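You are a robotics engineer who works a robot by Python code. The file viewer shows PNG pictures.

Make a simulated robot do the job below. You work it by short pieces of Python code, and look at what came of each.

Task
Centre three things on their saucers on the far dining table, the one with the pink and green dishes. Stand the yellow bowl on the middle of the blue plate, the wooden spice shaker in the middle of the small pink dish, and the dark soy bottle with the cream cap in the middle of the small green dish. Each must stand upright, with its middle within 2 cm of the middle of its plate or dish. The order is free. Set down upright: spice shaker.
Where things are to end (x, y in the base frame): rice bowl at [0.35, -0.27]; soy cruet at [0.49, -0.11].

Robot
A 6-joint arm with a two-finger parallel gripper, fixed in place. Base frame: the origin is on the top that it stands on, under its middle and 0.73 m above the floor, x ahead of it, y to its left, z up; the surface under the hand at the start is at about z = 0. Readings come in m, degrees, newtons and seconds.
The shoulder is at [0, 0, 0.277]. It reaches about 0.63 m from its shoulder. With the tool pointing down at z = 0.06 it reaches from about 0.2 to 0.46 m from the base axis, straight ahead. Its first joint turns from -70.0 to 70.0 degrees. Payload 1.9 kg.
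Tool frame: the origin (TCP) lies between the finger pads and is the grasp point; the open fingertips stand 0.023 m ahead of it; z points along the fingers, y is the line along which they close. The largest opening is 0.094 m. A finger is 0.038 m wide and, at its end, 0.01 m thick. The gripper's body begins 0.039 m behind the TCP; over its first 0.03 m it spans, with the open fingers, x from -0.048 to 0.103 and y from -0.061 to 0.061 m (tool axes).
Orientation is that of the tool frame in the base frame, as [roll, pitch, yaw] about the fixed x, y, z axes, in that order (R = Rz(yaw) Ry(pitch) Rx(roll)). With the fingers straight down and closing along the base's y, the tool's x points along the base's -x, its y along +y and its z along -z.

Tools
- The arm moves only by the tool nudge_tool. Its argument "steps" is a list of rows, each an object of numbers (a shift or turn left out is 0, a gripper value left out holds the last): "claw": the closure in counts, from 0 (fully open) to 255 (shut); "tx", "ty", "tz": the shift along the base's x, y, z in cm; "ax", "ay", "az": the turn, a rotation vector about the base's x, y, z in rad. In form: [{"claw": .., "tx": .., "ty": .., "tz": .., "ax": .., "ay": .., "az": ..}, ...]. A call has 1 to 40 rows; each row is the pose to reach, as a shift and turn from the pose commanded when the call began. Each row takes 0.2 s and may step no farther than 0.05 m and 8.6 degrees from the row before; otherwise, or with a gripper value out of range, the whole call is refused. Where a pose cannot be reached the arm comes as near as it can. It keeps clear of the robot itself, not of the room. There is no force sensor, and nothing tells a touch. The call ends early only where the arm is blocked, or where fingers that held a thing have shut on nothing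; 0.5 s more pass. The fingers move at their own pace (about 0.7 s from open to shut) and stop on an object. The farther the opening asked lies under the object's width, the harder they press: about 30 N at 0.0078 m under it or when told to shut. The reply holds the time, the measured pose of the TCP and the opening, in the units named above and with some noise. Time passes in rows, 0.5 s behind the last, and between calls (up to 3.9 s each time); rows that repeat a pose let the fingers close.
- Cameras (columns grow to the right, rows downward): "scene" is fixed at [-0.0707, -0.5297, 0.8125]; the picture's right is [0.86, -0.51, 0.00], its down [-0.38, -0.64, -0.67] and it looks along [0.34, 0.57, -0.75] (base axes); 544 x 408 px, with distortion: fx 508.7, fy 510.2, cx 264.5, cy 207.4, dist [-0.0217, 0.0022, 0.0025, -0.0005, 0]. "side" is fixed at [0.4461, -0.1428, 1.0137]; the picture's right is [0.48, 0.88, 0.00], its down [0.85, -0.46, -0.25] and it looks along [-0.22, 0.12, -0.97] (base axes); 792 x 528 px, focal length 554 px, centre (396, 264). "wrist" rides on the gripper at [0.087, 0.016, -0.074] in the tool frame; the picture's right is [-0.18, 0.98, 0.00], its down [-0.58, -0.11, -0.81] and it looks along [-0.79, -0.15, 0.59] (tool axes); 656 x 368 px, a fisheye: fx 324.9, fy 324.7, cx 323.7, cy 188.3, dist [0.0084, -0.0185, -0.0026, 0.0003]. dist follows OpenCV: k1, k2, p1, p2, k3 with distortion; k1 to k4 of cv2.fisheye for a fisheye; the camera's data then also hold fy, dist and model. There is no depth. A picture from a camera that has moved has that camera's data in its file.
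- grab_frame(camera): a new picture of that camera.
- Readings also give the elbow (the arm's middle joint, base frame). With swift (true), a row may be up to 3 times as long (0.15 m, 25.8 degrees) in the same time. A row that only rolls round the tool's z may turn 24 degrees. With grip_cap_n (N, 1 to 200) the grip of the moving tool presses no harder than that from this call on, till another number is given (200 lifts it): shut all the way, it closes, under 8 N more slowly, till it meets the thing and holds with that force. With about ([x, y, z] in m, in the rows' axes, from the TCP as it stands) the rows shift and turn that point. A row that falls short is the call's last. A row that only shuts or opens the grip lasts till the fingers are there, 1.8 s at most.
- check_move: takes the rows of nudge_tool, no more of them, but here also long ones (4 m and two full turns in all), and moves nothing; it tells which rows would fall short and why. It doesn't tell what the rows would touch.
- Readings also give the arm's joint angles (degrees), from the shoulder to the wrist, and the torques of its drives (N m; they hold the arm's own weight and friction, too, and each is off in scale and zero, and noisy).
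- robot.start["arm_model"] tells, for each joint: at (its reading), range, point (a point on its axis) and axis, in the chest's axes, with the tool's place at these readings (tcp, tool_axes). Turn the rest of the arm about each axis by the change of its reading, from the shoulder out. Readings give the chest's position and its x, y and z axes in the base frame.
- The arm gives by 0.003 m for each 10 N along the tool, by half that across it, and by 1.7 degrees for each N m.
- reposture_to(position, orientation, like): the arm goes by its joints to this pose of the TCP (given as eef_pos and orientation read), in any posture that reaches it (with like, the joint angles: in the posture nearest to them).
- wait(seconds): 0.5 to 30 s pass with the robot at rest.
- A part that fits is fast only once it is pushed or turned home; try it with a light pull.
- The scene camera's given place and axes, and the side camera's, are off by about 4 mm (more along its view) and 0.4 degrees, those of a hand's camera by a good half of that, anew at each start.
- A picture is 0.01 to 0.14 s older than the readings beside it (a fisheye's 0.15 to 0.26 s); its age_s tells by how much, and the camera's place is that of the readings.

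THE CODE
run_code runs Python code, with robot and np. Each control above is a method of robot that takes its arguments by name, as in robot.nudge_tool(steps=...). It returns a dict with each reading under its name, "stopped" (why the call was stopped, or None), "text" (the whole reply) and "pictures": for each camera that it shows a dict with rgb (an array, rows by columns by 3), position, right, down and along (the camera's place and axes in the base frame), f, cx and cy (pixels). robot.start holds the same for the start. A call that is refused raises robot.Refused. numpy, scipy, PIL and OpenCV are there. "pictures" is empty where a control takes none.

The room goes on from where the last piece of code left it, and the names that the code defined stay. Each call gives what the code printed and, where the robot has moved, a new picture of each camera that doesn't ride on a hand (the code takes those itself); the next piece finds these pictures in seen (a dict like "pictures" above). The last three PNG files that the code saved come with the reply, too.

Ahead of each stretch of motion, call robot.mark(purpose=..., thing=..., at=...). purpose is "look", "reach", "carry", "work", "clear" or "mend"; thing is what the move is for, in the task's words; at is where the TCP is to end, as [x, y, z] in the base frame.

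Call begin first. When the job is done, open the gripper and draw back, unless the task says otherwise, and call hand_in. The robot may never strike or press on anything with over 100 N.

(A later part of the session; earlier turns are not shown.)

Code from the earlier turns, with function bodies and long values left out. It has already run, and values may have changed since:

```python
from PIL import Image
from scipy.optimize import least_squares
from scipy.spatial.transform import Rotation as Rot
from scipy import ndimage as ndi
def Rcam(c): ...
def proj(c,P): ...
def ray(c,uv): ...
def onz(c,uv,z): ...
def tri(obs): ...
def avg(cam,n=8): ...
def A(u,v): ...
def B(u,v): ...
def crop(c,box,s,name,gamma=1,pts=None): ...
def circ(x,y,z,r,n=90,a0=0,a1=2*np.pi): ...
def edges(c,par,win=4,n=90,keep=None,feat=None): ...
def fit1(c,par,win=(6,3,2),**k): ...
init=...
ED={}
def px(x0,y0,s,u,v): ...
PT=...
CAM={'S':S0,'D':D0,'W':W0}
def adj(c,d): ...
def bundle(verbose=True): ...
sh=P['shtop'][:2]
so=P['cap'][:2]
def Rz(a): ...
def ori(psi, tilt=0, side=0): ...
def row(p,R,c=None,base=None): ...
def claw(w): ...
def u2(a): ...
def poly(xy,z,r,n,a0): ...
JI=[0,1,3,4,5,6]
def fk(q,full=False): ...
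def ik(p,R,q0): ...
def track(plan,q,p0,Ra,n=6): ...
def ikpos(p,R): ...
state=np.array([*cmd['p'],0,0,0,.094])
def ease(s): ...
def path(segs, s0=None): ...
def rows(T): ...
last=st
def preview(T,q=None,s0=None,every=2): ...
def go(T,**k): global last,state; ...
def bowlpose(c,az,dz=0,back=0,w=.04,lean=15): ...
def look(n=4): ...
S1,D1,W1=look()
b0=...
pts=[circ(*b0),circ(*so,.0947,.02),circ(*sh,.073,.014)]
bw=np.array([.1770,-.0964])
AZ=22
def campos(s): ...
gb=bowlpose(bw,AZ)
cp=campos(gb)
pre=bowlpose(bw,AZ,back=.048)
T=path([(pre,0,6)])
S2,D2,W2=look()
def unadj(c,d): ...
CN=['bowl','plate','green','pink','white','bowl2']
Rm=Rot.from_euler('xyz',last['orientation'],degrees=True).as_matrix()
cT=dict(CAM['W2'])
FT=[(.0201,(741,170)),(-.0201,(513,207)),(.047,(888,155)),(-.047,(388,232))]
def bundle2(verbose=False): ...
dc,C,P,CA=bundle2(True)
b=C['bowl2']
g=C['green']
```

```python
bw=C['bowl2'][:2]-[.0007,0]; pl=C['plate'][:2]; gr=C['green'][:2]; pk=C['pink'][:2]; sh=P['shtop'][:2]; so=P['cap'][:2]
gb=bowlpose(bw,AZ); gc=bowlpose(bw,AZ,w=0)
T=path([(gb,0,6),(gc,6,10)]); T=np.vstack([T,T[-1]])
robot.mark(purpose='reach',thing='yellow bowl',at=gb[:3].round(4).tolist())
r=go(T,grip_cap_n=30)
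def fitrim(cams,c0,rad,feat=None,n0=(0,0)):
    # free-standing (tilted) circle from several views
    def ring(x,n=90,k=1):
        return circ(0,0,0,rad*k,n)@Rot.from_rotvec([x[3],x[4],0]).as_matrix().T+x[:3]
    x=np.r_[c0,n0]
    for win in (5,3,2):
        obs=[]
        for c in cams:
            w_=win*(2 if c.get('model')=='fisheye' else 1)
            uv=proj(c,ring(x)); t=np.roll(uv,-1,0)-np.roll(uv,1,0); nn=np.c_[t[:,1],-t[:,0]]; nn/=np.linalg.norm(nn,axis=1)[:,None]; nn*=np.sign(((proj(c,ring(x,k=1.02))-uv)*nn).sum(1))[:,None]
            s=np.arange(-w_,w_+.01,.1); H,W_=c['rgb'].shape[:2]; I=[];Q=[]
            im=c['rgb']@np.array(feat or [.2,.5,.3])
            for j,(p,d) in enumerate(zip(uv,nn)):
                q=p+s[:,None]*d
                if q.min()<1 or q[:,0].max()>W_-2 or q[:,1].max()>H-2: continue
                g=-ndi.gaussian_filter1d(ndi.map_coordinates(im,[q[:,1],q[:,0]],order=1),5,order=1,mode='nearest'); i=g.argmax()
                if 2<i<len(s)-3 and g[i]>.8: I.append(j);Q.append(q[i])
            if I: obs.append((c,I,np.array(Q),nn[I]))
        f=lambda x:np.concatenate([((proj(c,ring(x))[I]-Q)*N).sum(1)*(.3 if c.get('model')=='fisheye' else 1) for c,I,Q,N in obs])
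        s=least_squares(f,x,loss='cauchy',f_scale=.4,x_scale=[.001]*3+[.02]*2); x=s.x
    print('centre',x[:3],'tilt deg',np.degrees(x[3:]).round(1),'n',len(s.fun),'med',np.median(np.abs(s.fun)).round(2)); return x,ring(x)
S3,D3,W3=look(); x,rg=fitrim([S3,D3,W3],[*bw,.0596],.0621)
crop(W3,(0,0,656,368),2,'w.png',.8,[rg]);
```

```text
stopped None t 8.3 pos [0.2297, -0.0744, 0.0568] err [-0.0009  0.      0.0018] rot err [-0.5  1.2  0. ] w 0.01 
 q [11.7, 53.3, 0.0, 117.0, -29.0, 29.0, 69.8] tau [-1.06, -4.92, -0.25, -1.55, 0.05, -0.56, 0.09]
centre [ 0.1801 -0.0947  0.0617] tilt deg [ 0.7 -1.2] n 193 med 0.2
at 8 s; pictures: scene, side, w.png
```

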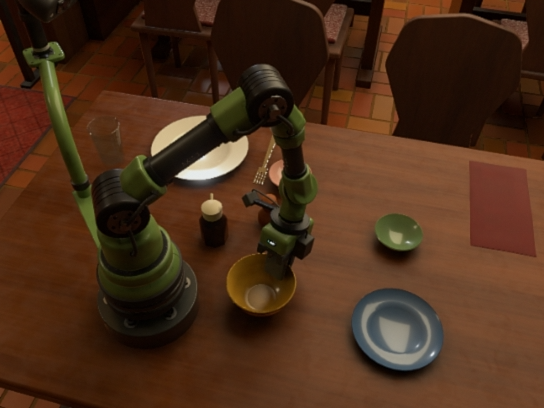

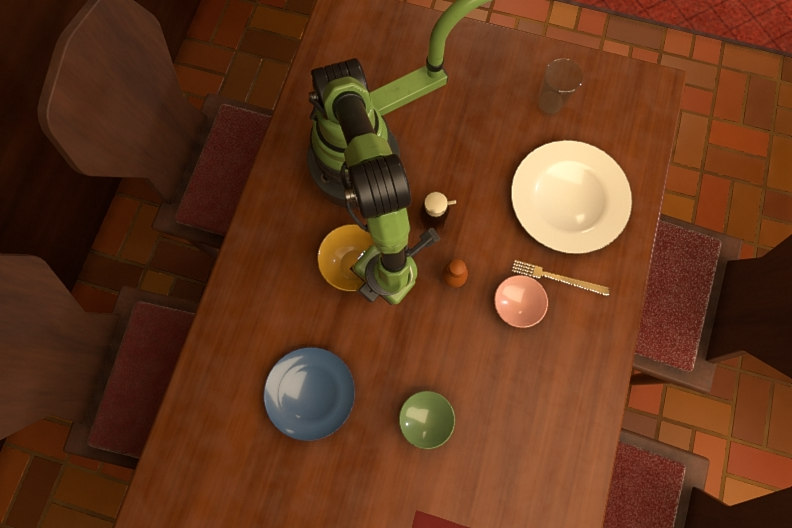

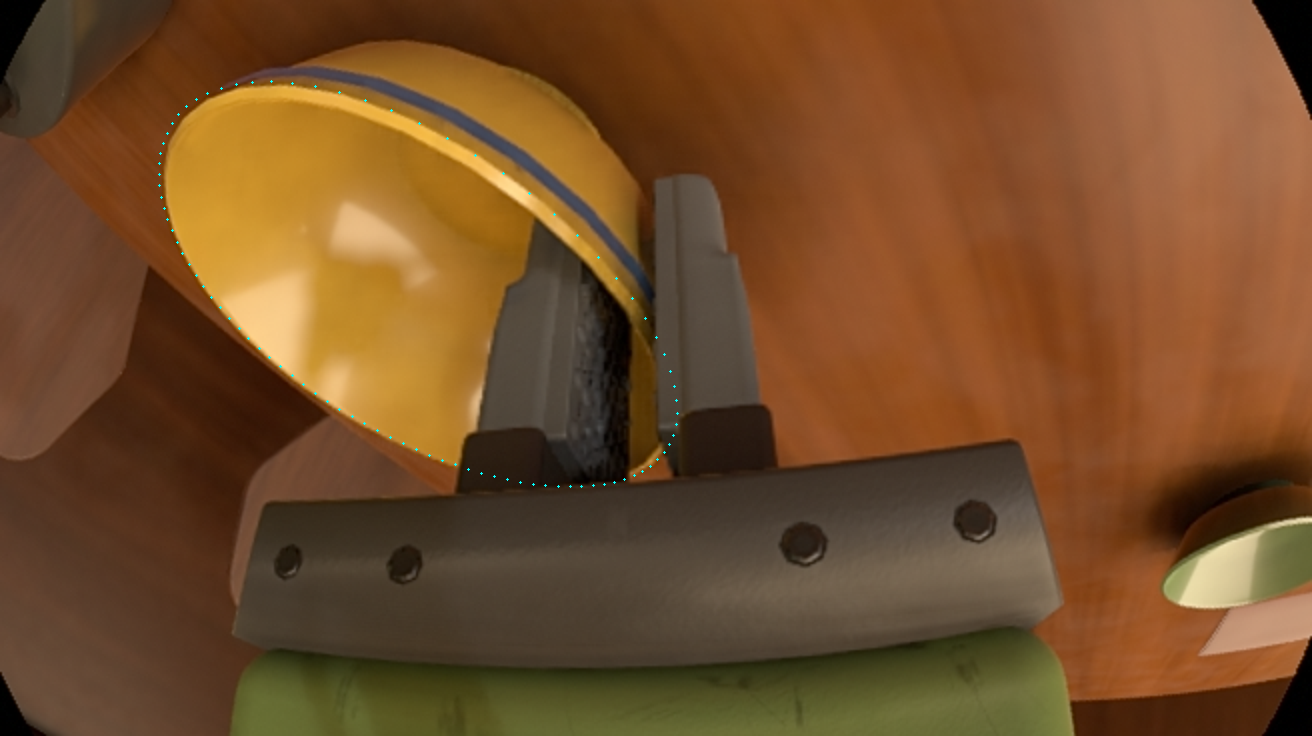

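```python
up=bowlpose(bw,AZ,dz=.06,w=0,lean=21); ov=bowlpose(pl,68,dz=.06,w=0,lean=21); lo=bowlpose(pl,68,dz=.03,w=0,lean=21)
T=path([(up,0,6),(ov,3,16),(lo,13,19)]); preview(T,every=3)
print(robot.check_move(steps=rows(T))['text'])
robot.mark(purpose='carry',thing='yellow bowl',at=bowlpose(pl,68,dz=.006)[:3].round(4).tolist())
r=go(T)
S3,D3,W3=look(); x,rg=fitrim([S3,D3],[*(pl+.002*u2(68)),.09],.0621,feat=[.6,.4,-.6]); x,rg=fitrim([S3,D3,W3],x[:3],.0621,feat=[.6,.4,-.6],n0=x[3:])
crop(W3,(0,0,656,368),2,'w.png',.8,[rg,circ(*C['plate'])]);
Image.fromarray(np.hstack([crop(S3,(340,240,480,380),5,None,.7,[rg,circ(*C['plate'])]),crop(D3,(240,320,380,460),5,None,.8,[rg,circ(*C['plate'])])])).save('a.png')
```

```text
3 [  0.231  -0.074   0.085 -68.      0.    -18.      0.   ] [ 11.  48. 117. -28.  37.  65.] 
6 [  0.25   -0.094   0.115 -61.782   0.    -21.      0.   ] [ 12.  45. 109. -33.  51.  52.] 
9 [  0.294  -0.138   0.115 -47.649   0.    -21.      0.   ] [ 16.  51.  94. -39.  58.  34.] 
12 [  0.341  -0.186   0.115 -32.385   0.    -21.      0.   ] [ 20.  58.  74. -43.  64.  11.] 
15 [  0.371  -0.216   0.107 -22.775   0.    -21.      0.   ] [ 22.  66.  59. -44.  68.  -4.] 
18 [  0.373  -0.219   0.087 -22.      0.    -21.      0.   ] [ 22.  70.  56. -44.  66.  -4.] 
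19 [  0.373  -0.219   0.085 -22.      0.    -21.      0.   ] [ 22.  70.  56. -44.  66.  -4.] 
max step [0.0234 5.2972 7.6323]
every row is in reach
stopped None t 12.5 pos [0.3741, -0.2194, 0.0846] err [ 0.0008 -0.0007 -0.0004] rot err [0.1 0.1 0.1] w 0.0101 
 q [22.5, 70.6, 0.0, 55.4, -43.5, 66.4, -4.1] tau [-0.33, -8.98, -0.34, -3.07, -0.49, -0.09, 0.07]
centre [ 0.3545 -0.2686  0.0924] tilt deg [-1.8 -0.4] n 139 med 0.1
centre [ 0.3543 -0.2687  0.0927] tilt deg [-2.5 -0.1] n 202 med 0.19
at 13 s; pictures: scene, side, w.png, a.png
```

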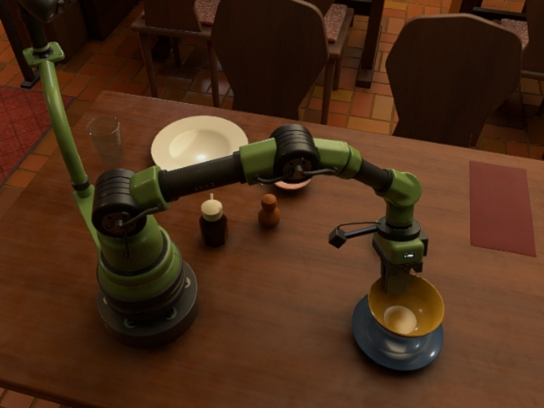

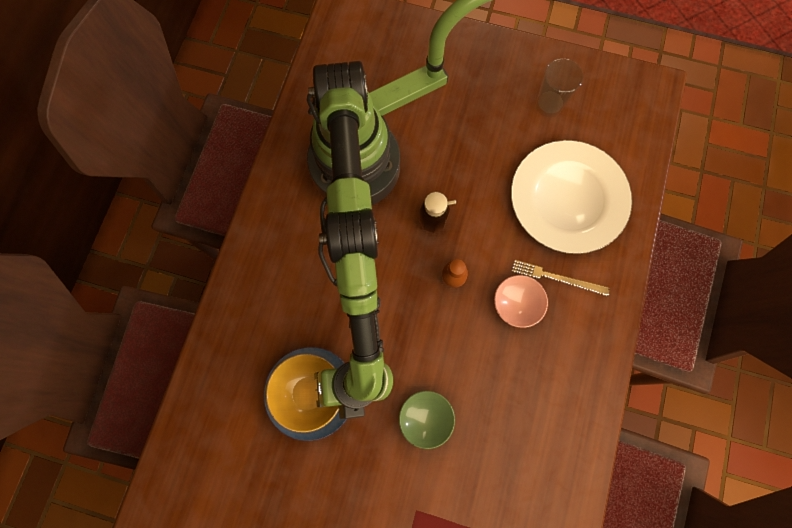

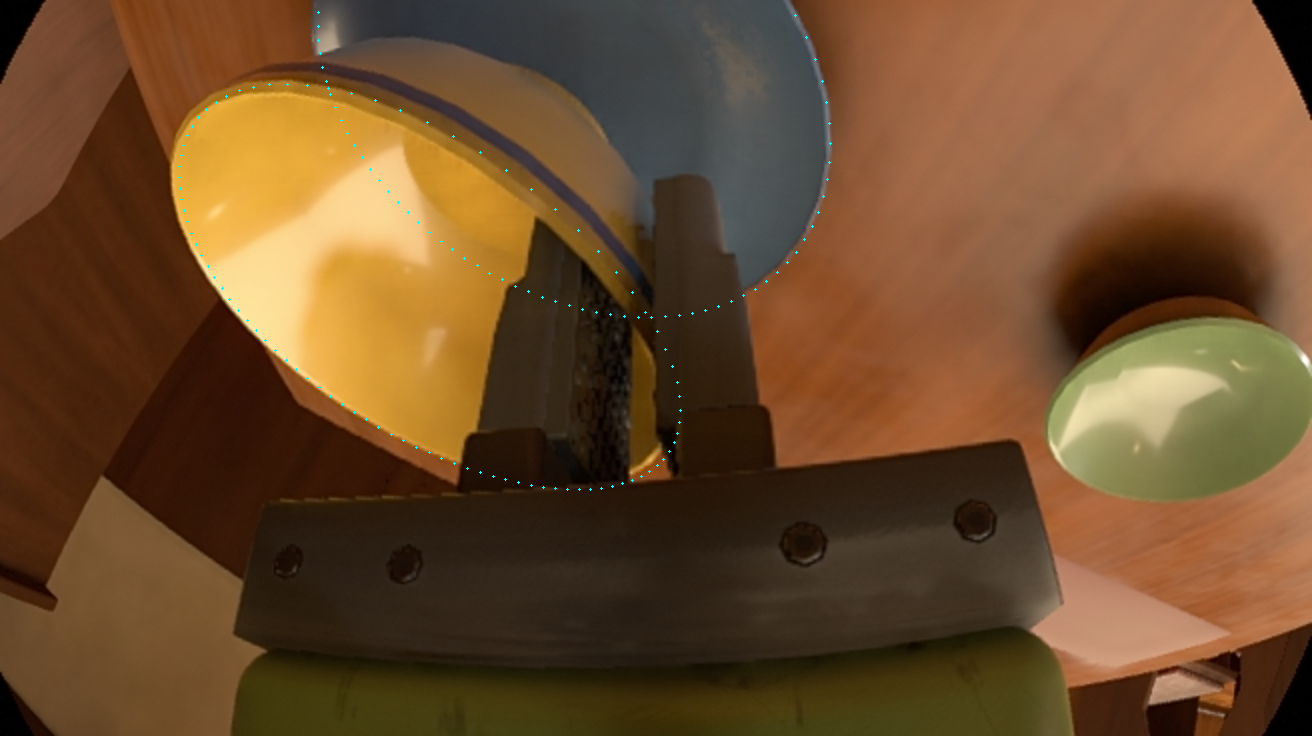

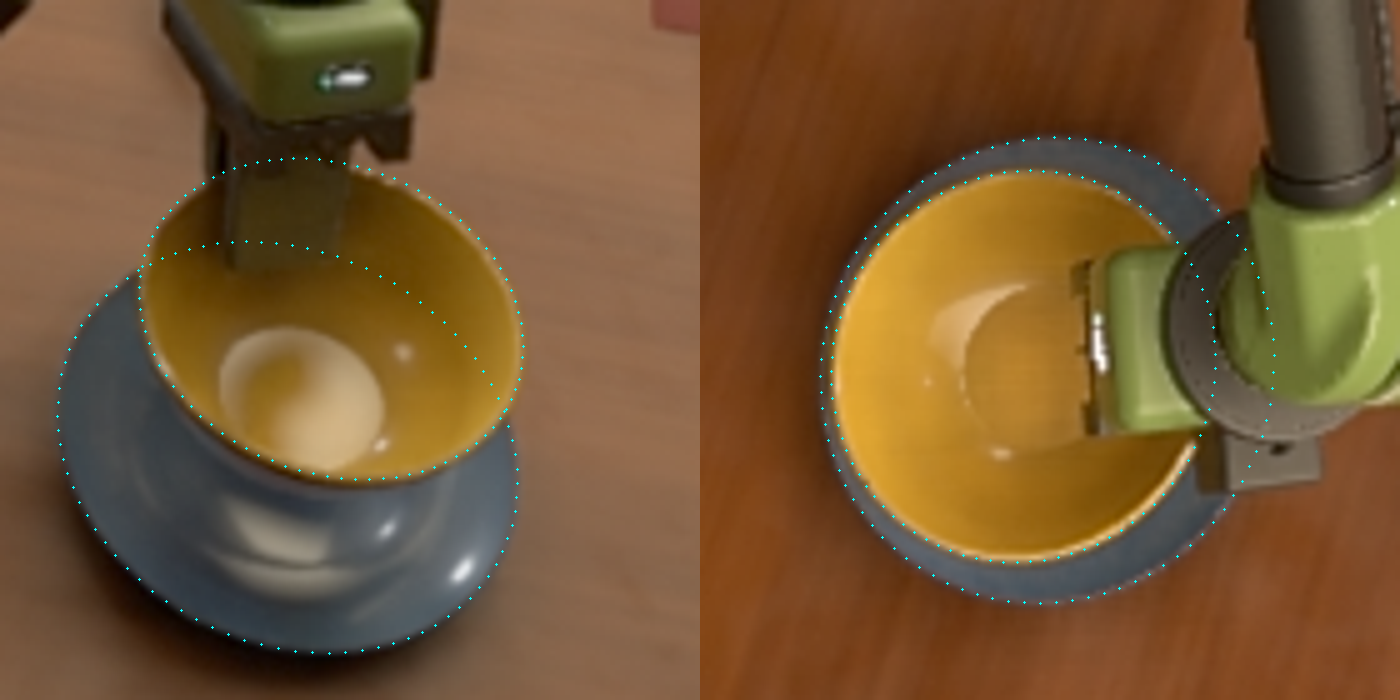

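```python
dn=state+np.array([-.0026,-.0034,-.0255,0,0,2,0])
robot.mark(purpose='carry',thing='yellow bowl',at=dn[:3].round(4).tolist())
r=go(path([(dn,0,6)]))
S3,D3,W3=look(); x,rg=fitrim([S3,D3],[*pl,.066],.0621,feat=[.6,.4,-.6])
crop(W3,(0,0,656,368),2,'w.png',.8,[rg,circ(*C['plate'])]);
```

```text
stopped None t 13.9 pos [0.3712, -0.2221, 0.0601] err [0.0005 0.     0.0006] rot err [-0.3  0.1 -0.1] w 0.0101 
 q [23.6, 73.7, 0.0, 54.9, -41.2, 62.7, -3.6] tau [-0.29, -7.52, -0.29, -2.49, -0.44, -0.1, -0.05]
centre [ 0.3515 -0.2714  0.0675] tilt deg [-0.8 -1.2] n 138 med 0.09
at 14 s; pictures: scene, side, w.png
```

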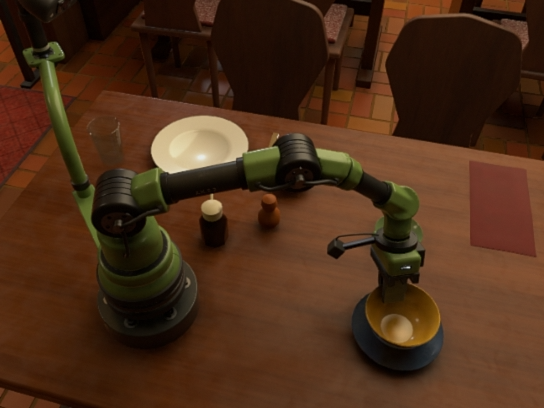

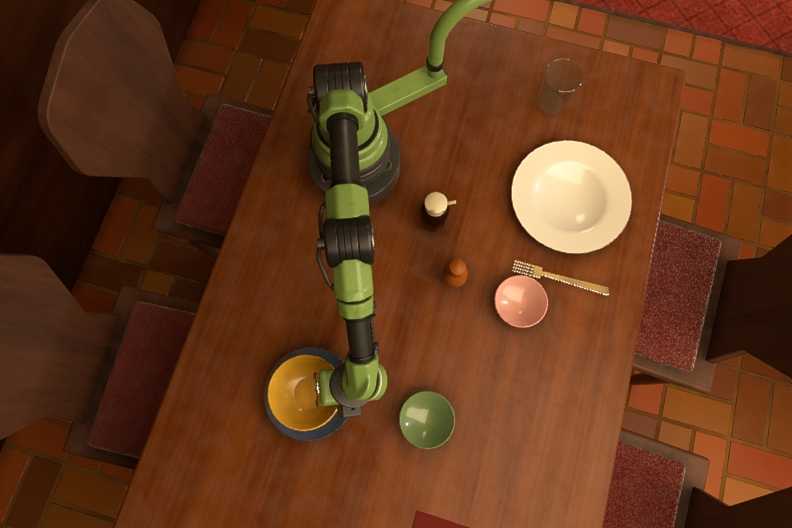

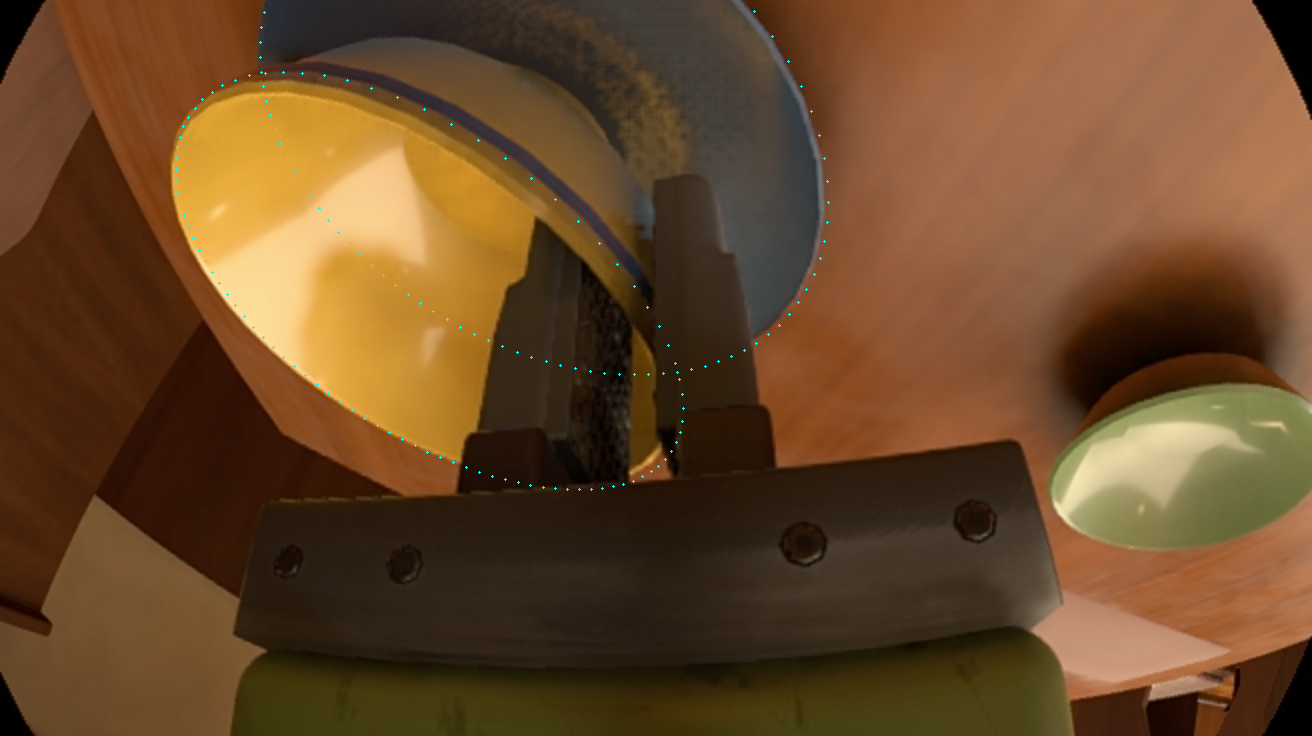

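```python
op=state.copy(); op[6]=.036
bk=op.copy(); bk[:3]-=.075*ori(*state[3:6])[:,2]
pre=np.array([*sh,.125,25,0,0,.062]); mid=pre.copy(); mid[2]=.15
T=path([(op,0,3),(bk,4,10),(mid,8,20),(pre,16,22)]); preview(T,every=2)
print(robot.check_move(steps=rows(T))['text'])
robot.mark(purpose='clear',thing='yellow bowl',at=bk[:3].round(4).tolist())
r=go(path([(op,0,3),(bk,4,10)]))
if not r['stopped']:
    robot.mark(purpose='reach',thing='wooden spice shaker',at=[*sh.round(4),.068])
    r=go(path([(mid,0,13),(pre,8,14)]))
S4,D4,W4=look(); x,rg=fitrim([S4,D4],[*pl,.066],.0621,feat=[.6,.4,-.6])
shp=[(0,.016),(.022,.024),(.047,.011),(.062,.016),(.0725,.014)]
pts=[circ(*sh,z,r,40) for z,r in shp]+[circ(*C['pink']),circ(*C['green']),circ(*so,.0947,.02),rg,circ(*C['plate'])]
crop(W4,(0,0,656,368),2,'w.png',.8,pts);crop(S4,(180,140,460,380),4,'a.png',.7,pts);
```

```text
2 [  0.371  -0.222   0.06  -22.      0.    -19.      0.027] [ 24.  74.  55. -41.  62.  -4.] 
4 [  0.371  -0.222   0.06  -22.      0.    -19.      0.036] [ 24.  74.  55. -41.  62.  -4.] 
6 [  0.373  -0.216   0.078 -22.      0.    -19.      0.036] [ 23.  71.  57. -41.  64.  -4.] 
8 [  0.377  -0.205   0.112 -22.      0.    -19.      0.036] [ 21.  66.  58. -41.  69.  -6.] 
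10 [  0.373  -0.18    0.132 -18.519   0.    -17.593   0.038] [ 19.  59.  67. -39.  66.  -6.] 
12 [  0.356  -0.132   0.135  -9.815   0.    -14.074   0.043] [ 14.  50.  85. -34.  53.  -5.] 
14 [ 0.334 -0.07   0.14   1.5    0.    -9.5    0.049] [  7.  43. 100. -27.  43.  -8.] 
16 [ 0.312 -0.007  0.145 12.815  0.    -4.926  0.055] [ -1.  38. 109. -19.  38. -14.] 
18 [ 0.295  0.041  0.142 21.519  0.    -1.407  0.06 ] [ -9.  36. 113. -12.  35. -20.] 
20 [ 0.288  0.06   0.131 25.     0.     0.     0.062] [-12.  38. 114.  -8.  33. -22.] 
22 [ 0.288  0.06   0.125 25.     0.     0.     0.062] [-12.  39. 114.  -8.  31. -21.] 
max step [0.0341 6.2778 8.7813]
every row is in reach
stopped None t 16.9 pos [0.38, -0.2004, 0.1309] err [ 0.0001 -0.0009  0.0005] rot err [ 0.1 -0.  -0.1] w 0.0359 
 q [20.5, 63.5, 0.0, 56.9, -41.8, 72.9, -8.1] tau [-0.5, -8.91, -0.35, -3.0, -0.35, 0.09, -0.03]
stopped None t 20.0 pos [0.2886, 0.0592, 0.1261] err [ 0.0008 -0.0005  0.0011] rot err [ 0.1  0.  -0.1] w 0.0603 
 q [-11.4, 39.0, 0.0, 114.2, -7.7, 31.0, -21.4] tau [-0.54, -5.8, -0.19, -1.63, 0.08, 0.04, 0.0]
centre [ 0.3517 -0.2722  0.0672] tilt deg [ 0.2 -0.5] n 180 med 0.1
at 20 s; pictures: scene, side, w.png, a.png
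```

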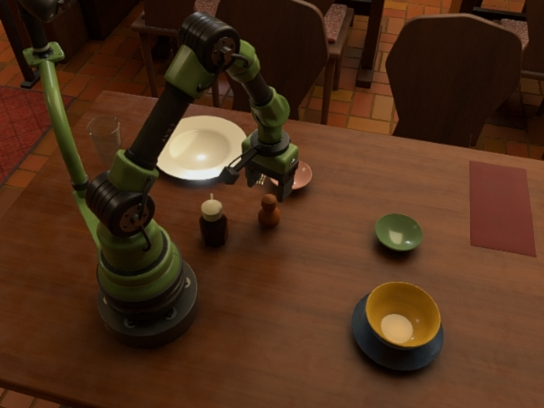

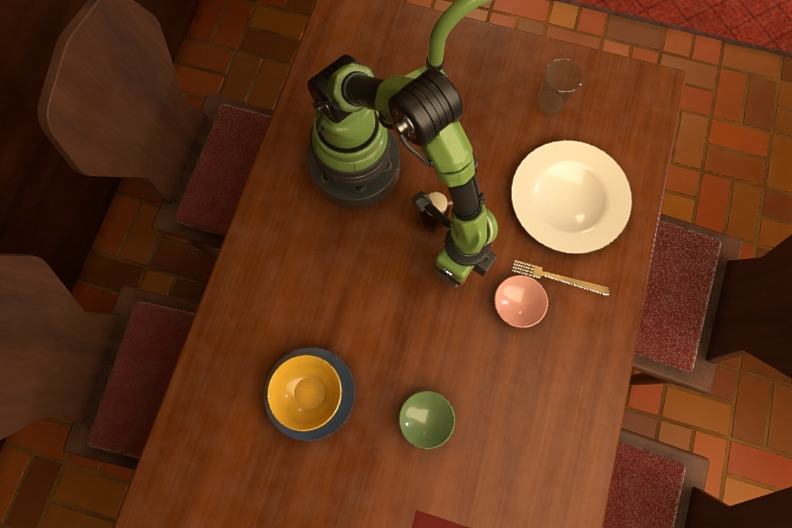

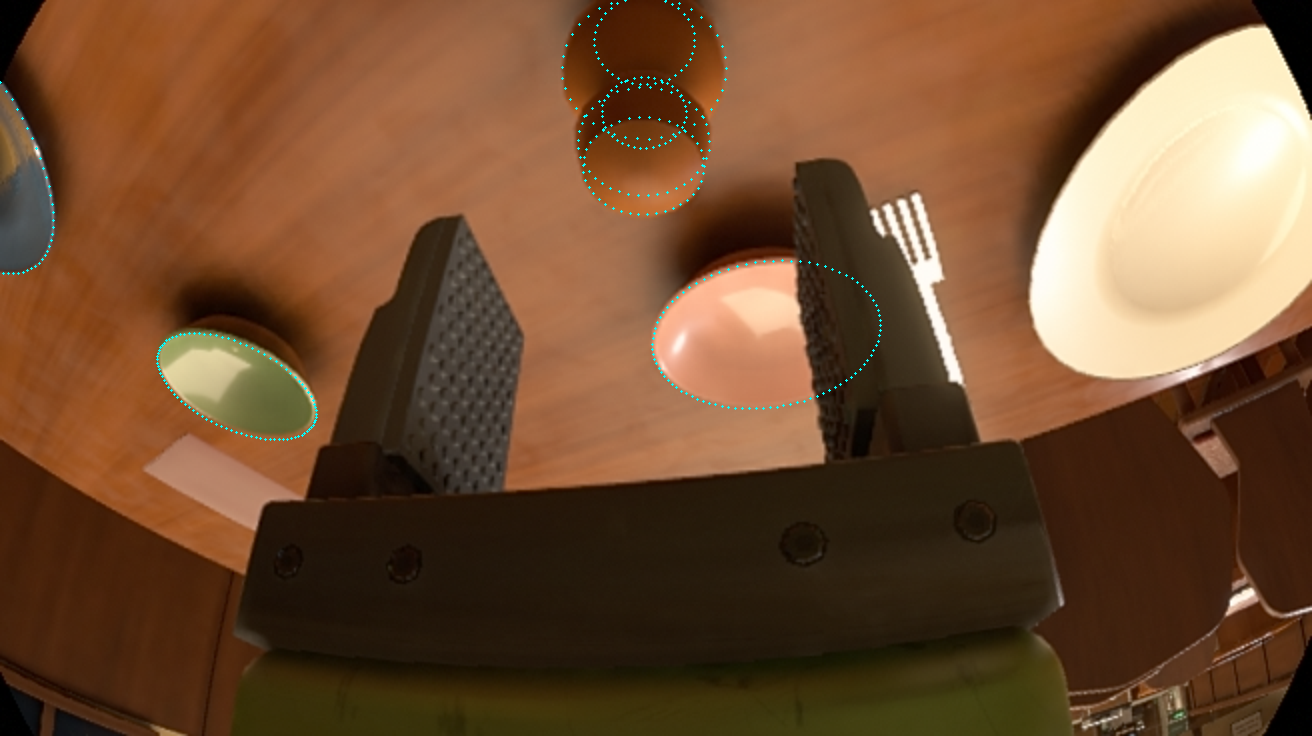

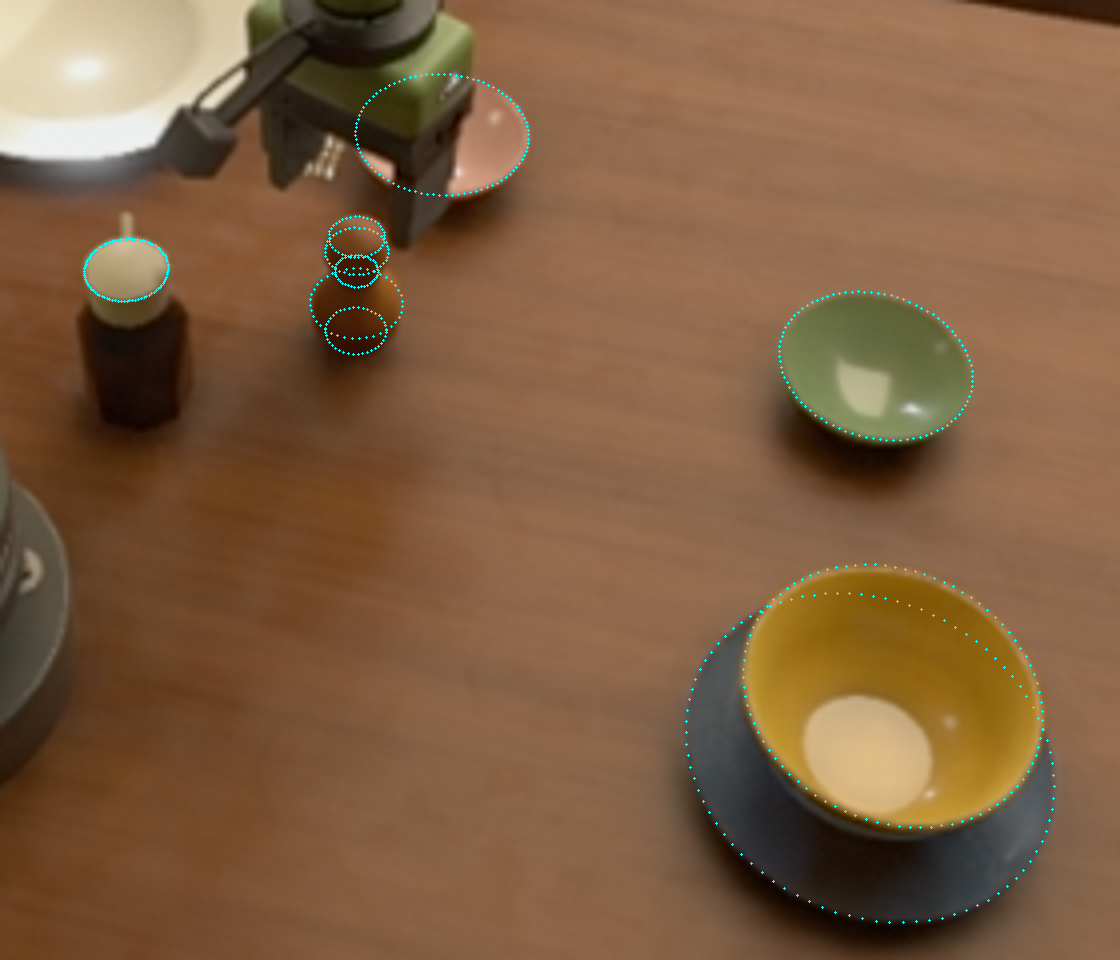

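```python
OFF=np.array([-.0006,.0005])
gs=np.array([*(sh+OFF),.067,25,0,0,.062]); gc=gs.copy(); gc[6]=.018
T=path([(gs,0,6),(gc,6,10)]); T=np.vstack([T,T[-1]])
robot.mark(purpose='reach',thing='wooden spice shaker',at=gs[:3].round(4).tolist())
r=go(T,grip_cap_n=15)
S5,D5,W5=look()
crop(W5,(0,0,656,368),2,'w.png',.6,pts);
```

```text
stopped None t 23.3 pos [0.2867, 0.0604, 0.0667] err [-0.0005  0.0002 -0.0003] rot err [ 0.1 -0.  -0.3] w 0.0329 
 q [-11.8, 50.5, 0.0, 113.6, -4.3, 18.3, -17.8] tau [-0.15, -6.22, -0.23, -1.08, 0.04, 0.06, -0.04]
at 23 s; pictures: scene, side, w.png
```

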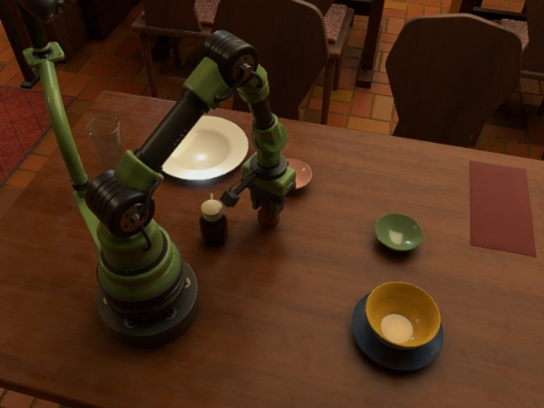

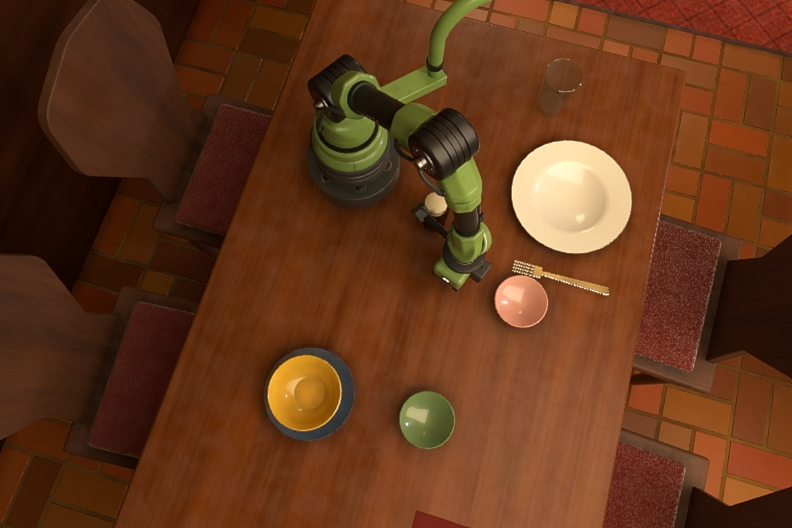

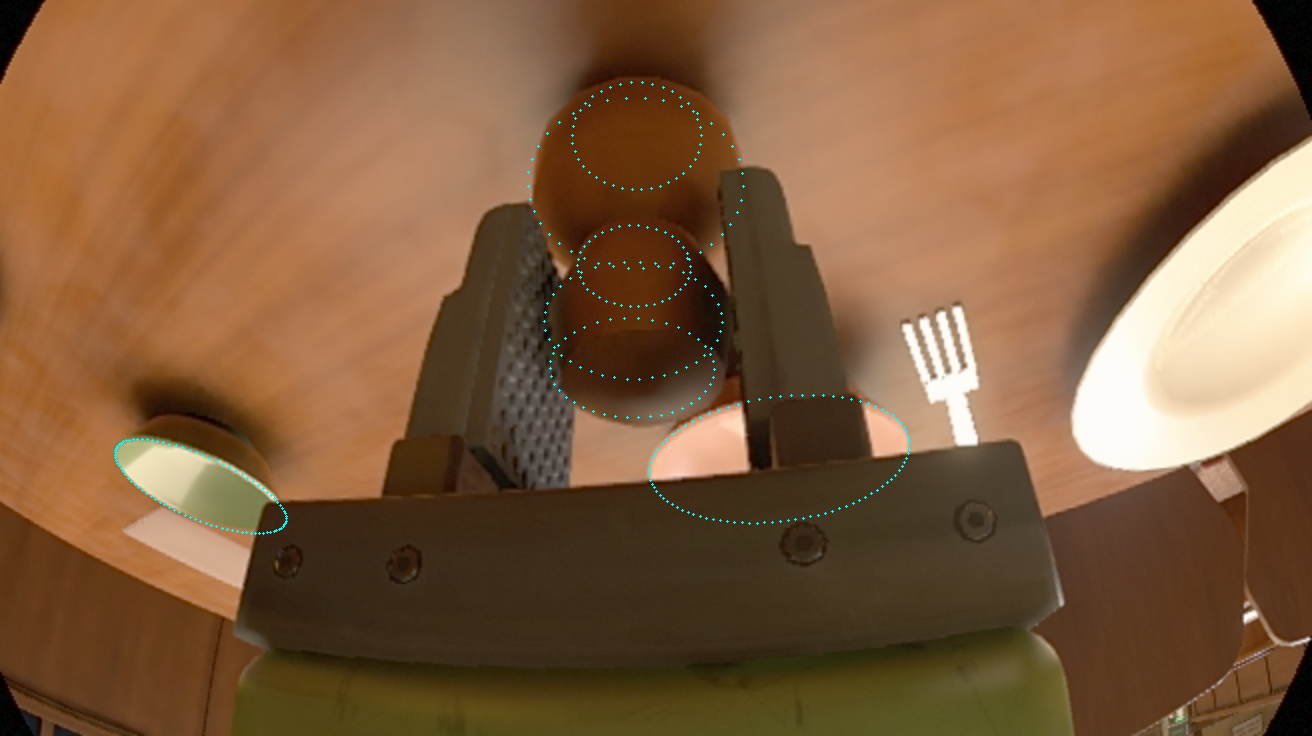

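```python
up=state.copy(); up[2]+=.056
ov=np.array([*(pk+OFF),up[2],40,0,0,state[6]]); lo=ov.copy(); lo[2]=.067+.032
T=path([(up,0,5),(ov,3,11),(lo,9,13)])
robot.mark(purpose='carry',thing='wooden spice shaker',at=[*pk.round(4),.075])
r=go(T)
S6,D6,W6=look()
pts=[circ(*pk,z+.032,r,40) for z,r in shp]+[circ(*C['pink'])]
print(fit1(W6,C['pink'],win=(6,3,2))[0],C['pink'])
crop(W6,(0,0,656,368),2,'w.png',.7,pts);crop(S6,(240,110,340,210),9,'a.png',.6,pts);
```

```text
stopped None t 26.3 pos [0.3914, 0.1395, 0.0997] err [0.0014 0.0004 0.0007] rot err [ 0.3 -0.   0.1] w 0.0329 
 q [-19.6, 63.2, 0.0, 65.1, -16.1, 60.4, -36.8] tau [-0.49, -8.26, -0.23, -2.34, 0.07, -0.07, 0.06]
[0.3903 0.1383 0.0277 0.0479] [0.3906 0.1386 0.0277 0.0481]
at 26 s; pictures: scene, side, w.png, a.png
```

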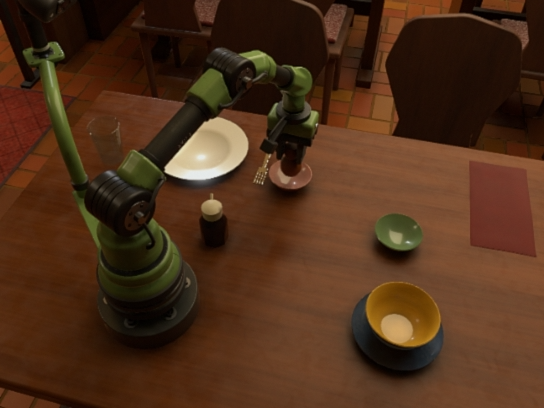

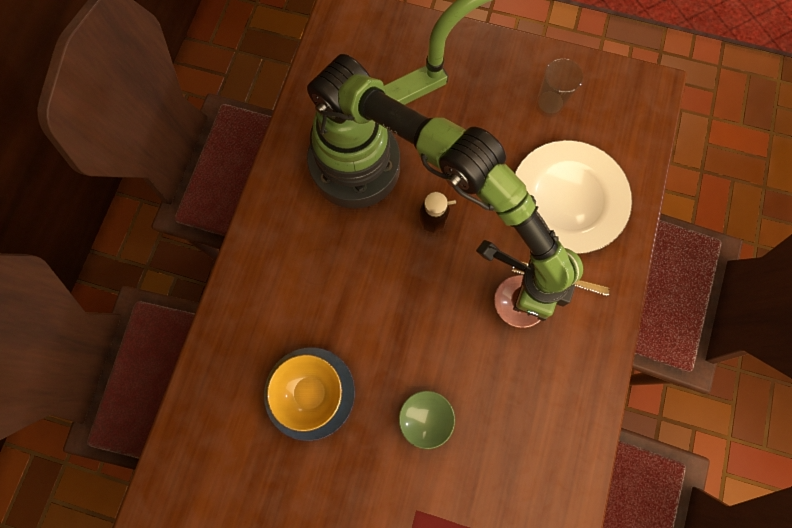

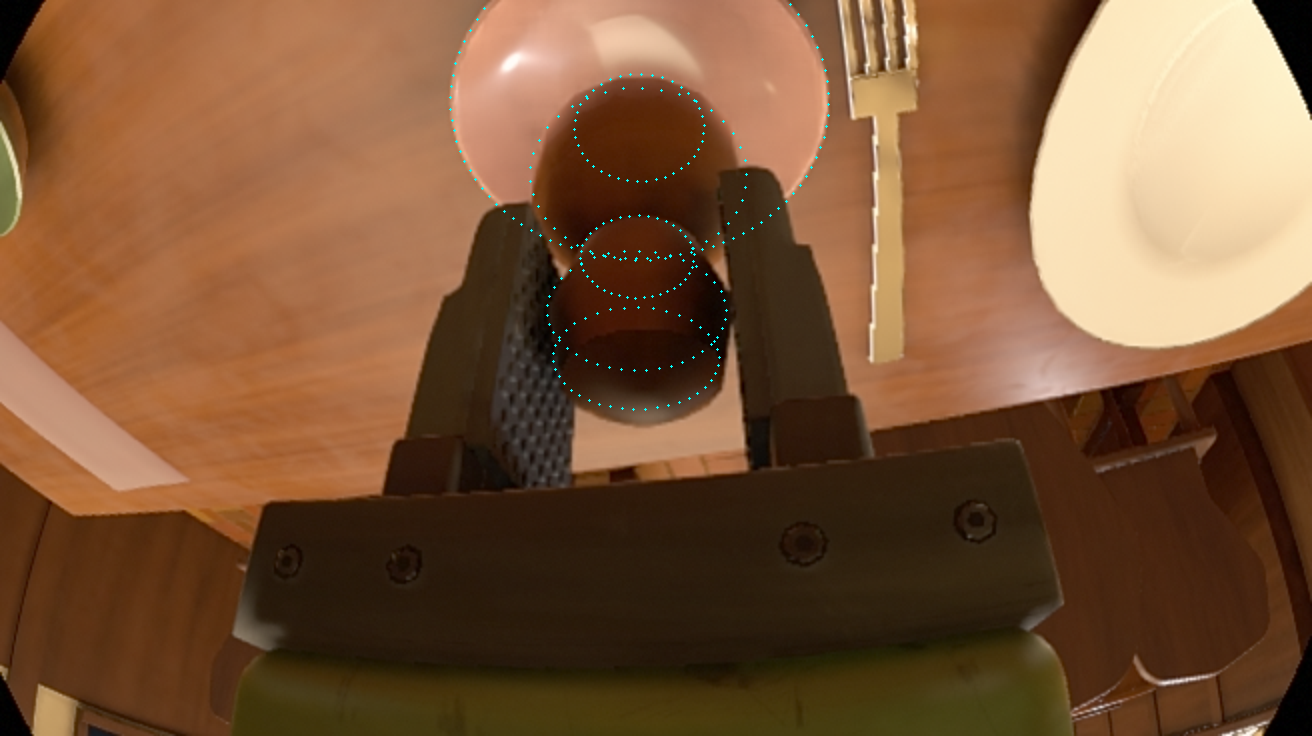

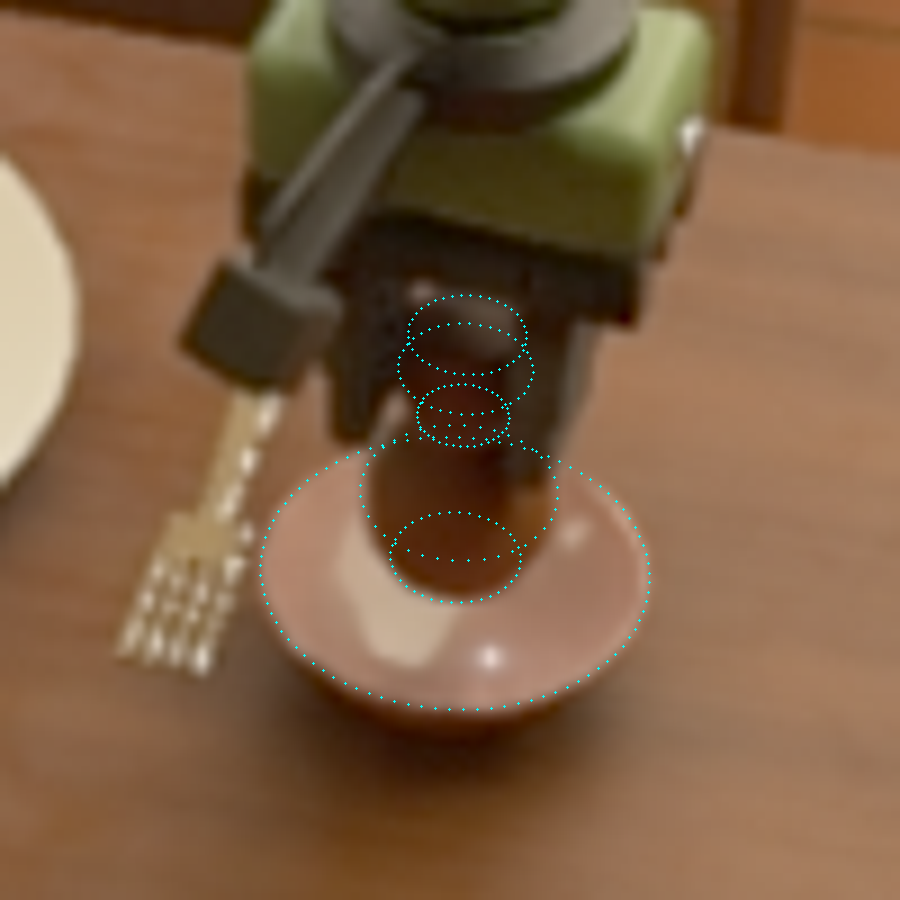

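```python
dn=state.copy(); dn[2]=.0740; dn[:2]+=[-.0005,-.0005]
robot.mark(purpose='carry',thing='wooden spice shaker',at=dn[:3].round(4).tolist())
r=go(path([(dn,0,6)]))
S7,D7,W7=look()
pts=[circ(*pk,z+.007,r,40) for z,r in shp]+[circ(*C['pink'])]
Image.fromarray(np.hstack([crop(W6,(220,0,430,250),3,None,.6),crop(W7,(220,0,430,250),3,None,.6,pts[-1:])])).save('w.png');crop(S7,(240,110,340,210),9,'a.png',.6,pts);
```

```text
stopped None t 27.8 pos [0.3896, 0.1373, 0.0719] err [ 0.0001 -0.0013 -0.0021] rot err [ 0.1 -0.1  0. ] w 0.0329 
 q [-19.5, 66.4, 0.0, 65.4, -14.7, 56.1, -35.6] tau [0.22, -8.54, -0.37, -1.96, 0.07, 0.06, -0.02]
at 28 s; pictures: scene, side, w.png, a.png
```

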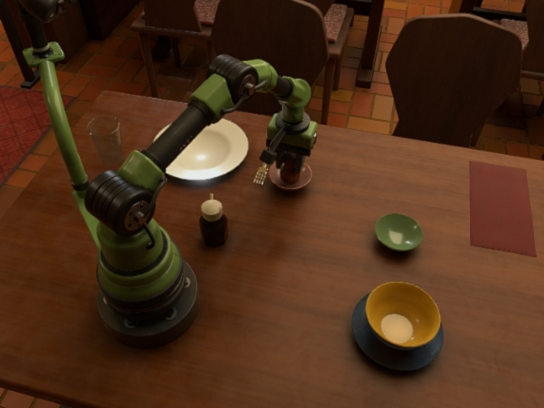

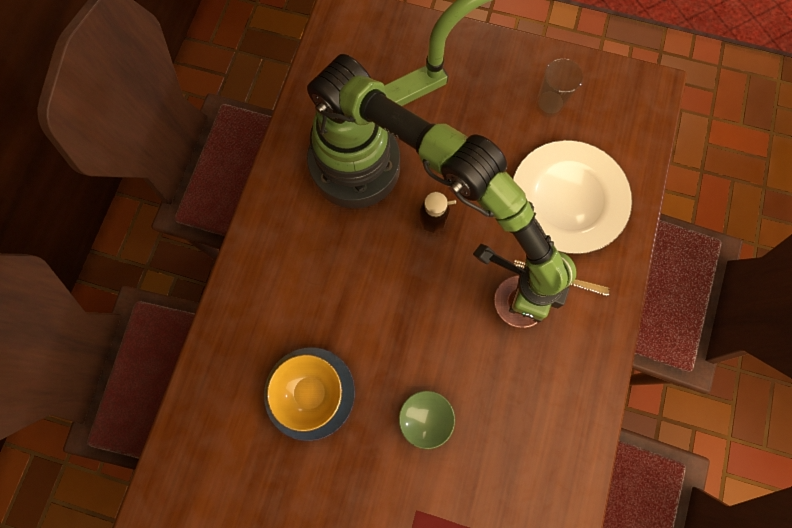

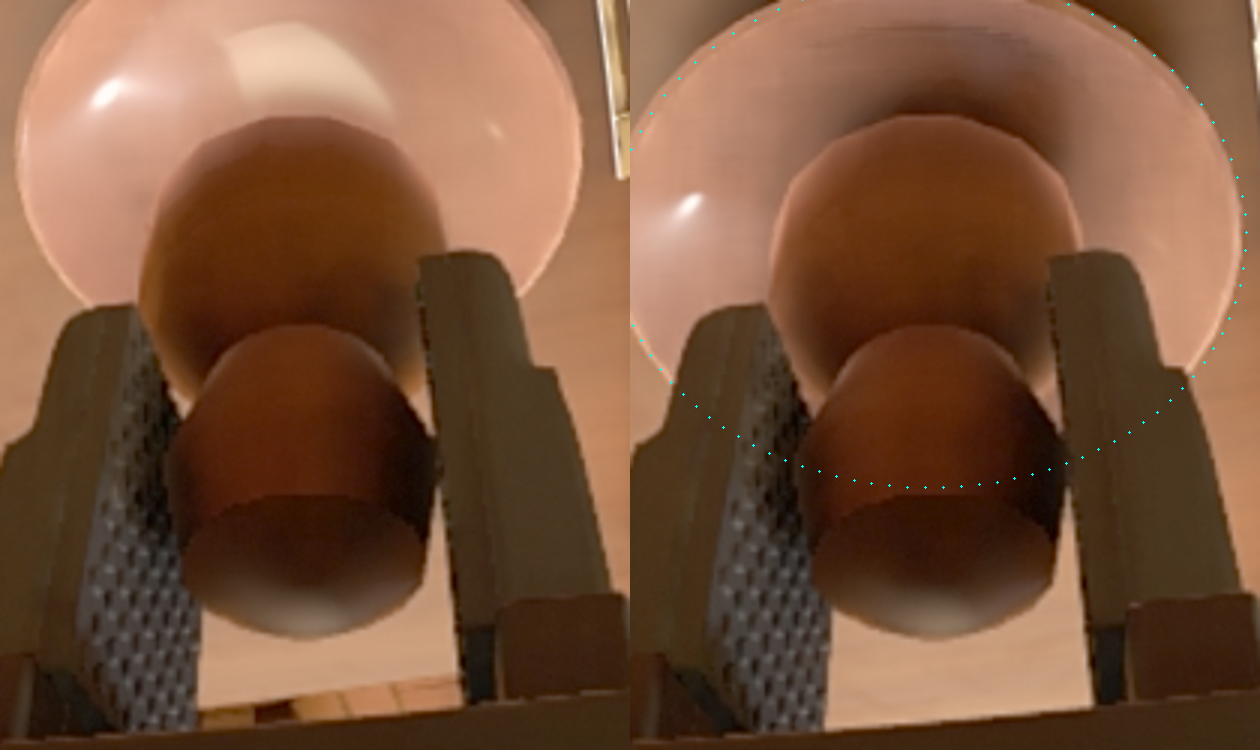

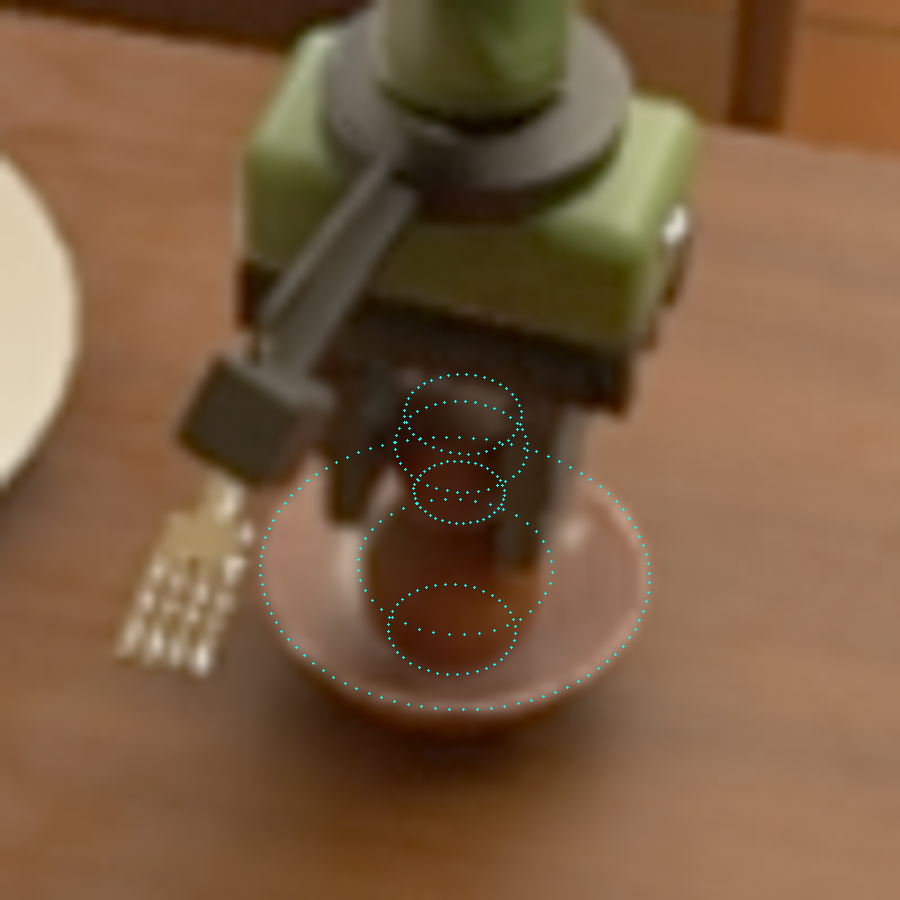

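```python
dn=state.copy(); dn[2]-=.002
r=go(path([(dn,0,2)]))
S8,D8,W8=look()
print(fk(np.array(r['joint angles'])[JI])[0])
Image.fromarray(np.hstack([crop(W7,(220,0,430,250),3,None,.6),crop(W8,(220,0,430,250),3,None,.6,pts[-1:])])).save('w.png')
```

```text
stopped None t 28.4 pos [0.3897, 0.1373, 0.0718] err [ 0.0002 -0.0013 -0.0002] rot err [ 0.1 -0.   0. ] w 0.0329 
 q [-19.4, 66.5, 0.0, 65.3, -14.6, 56.1, -35.7] tau [-0.07, -6.08, -0.31, -2.09, 0.05, 0.0, -0.04]
[0.3898 0.138  0.0736]
at 28 s; pictures: scene, side, w.png
```

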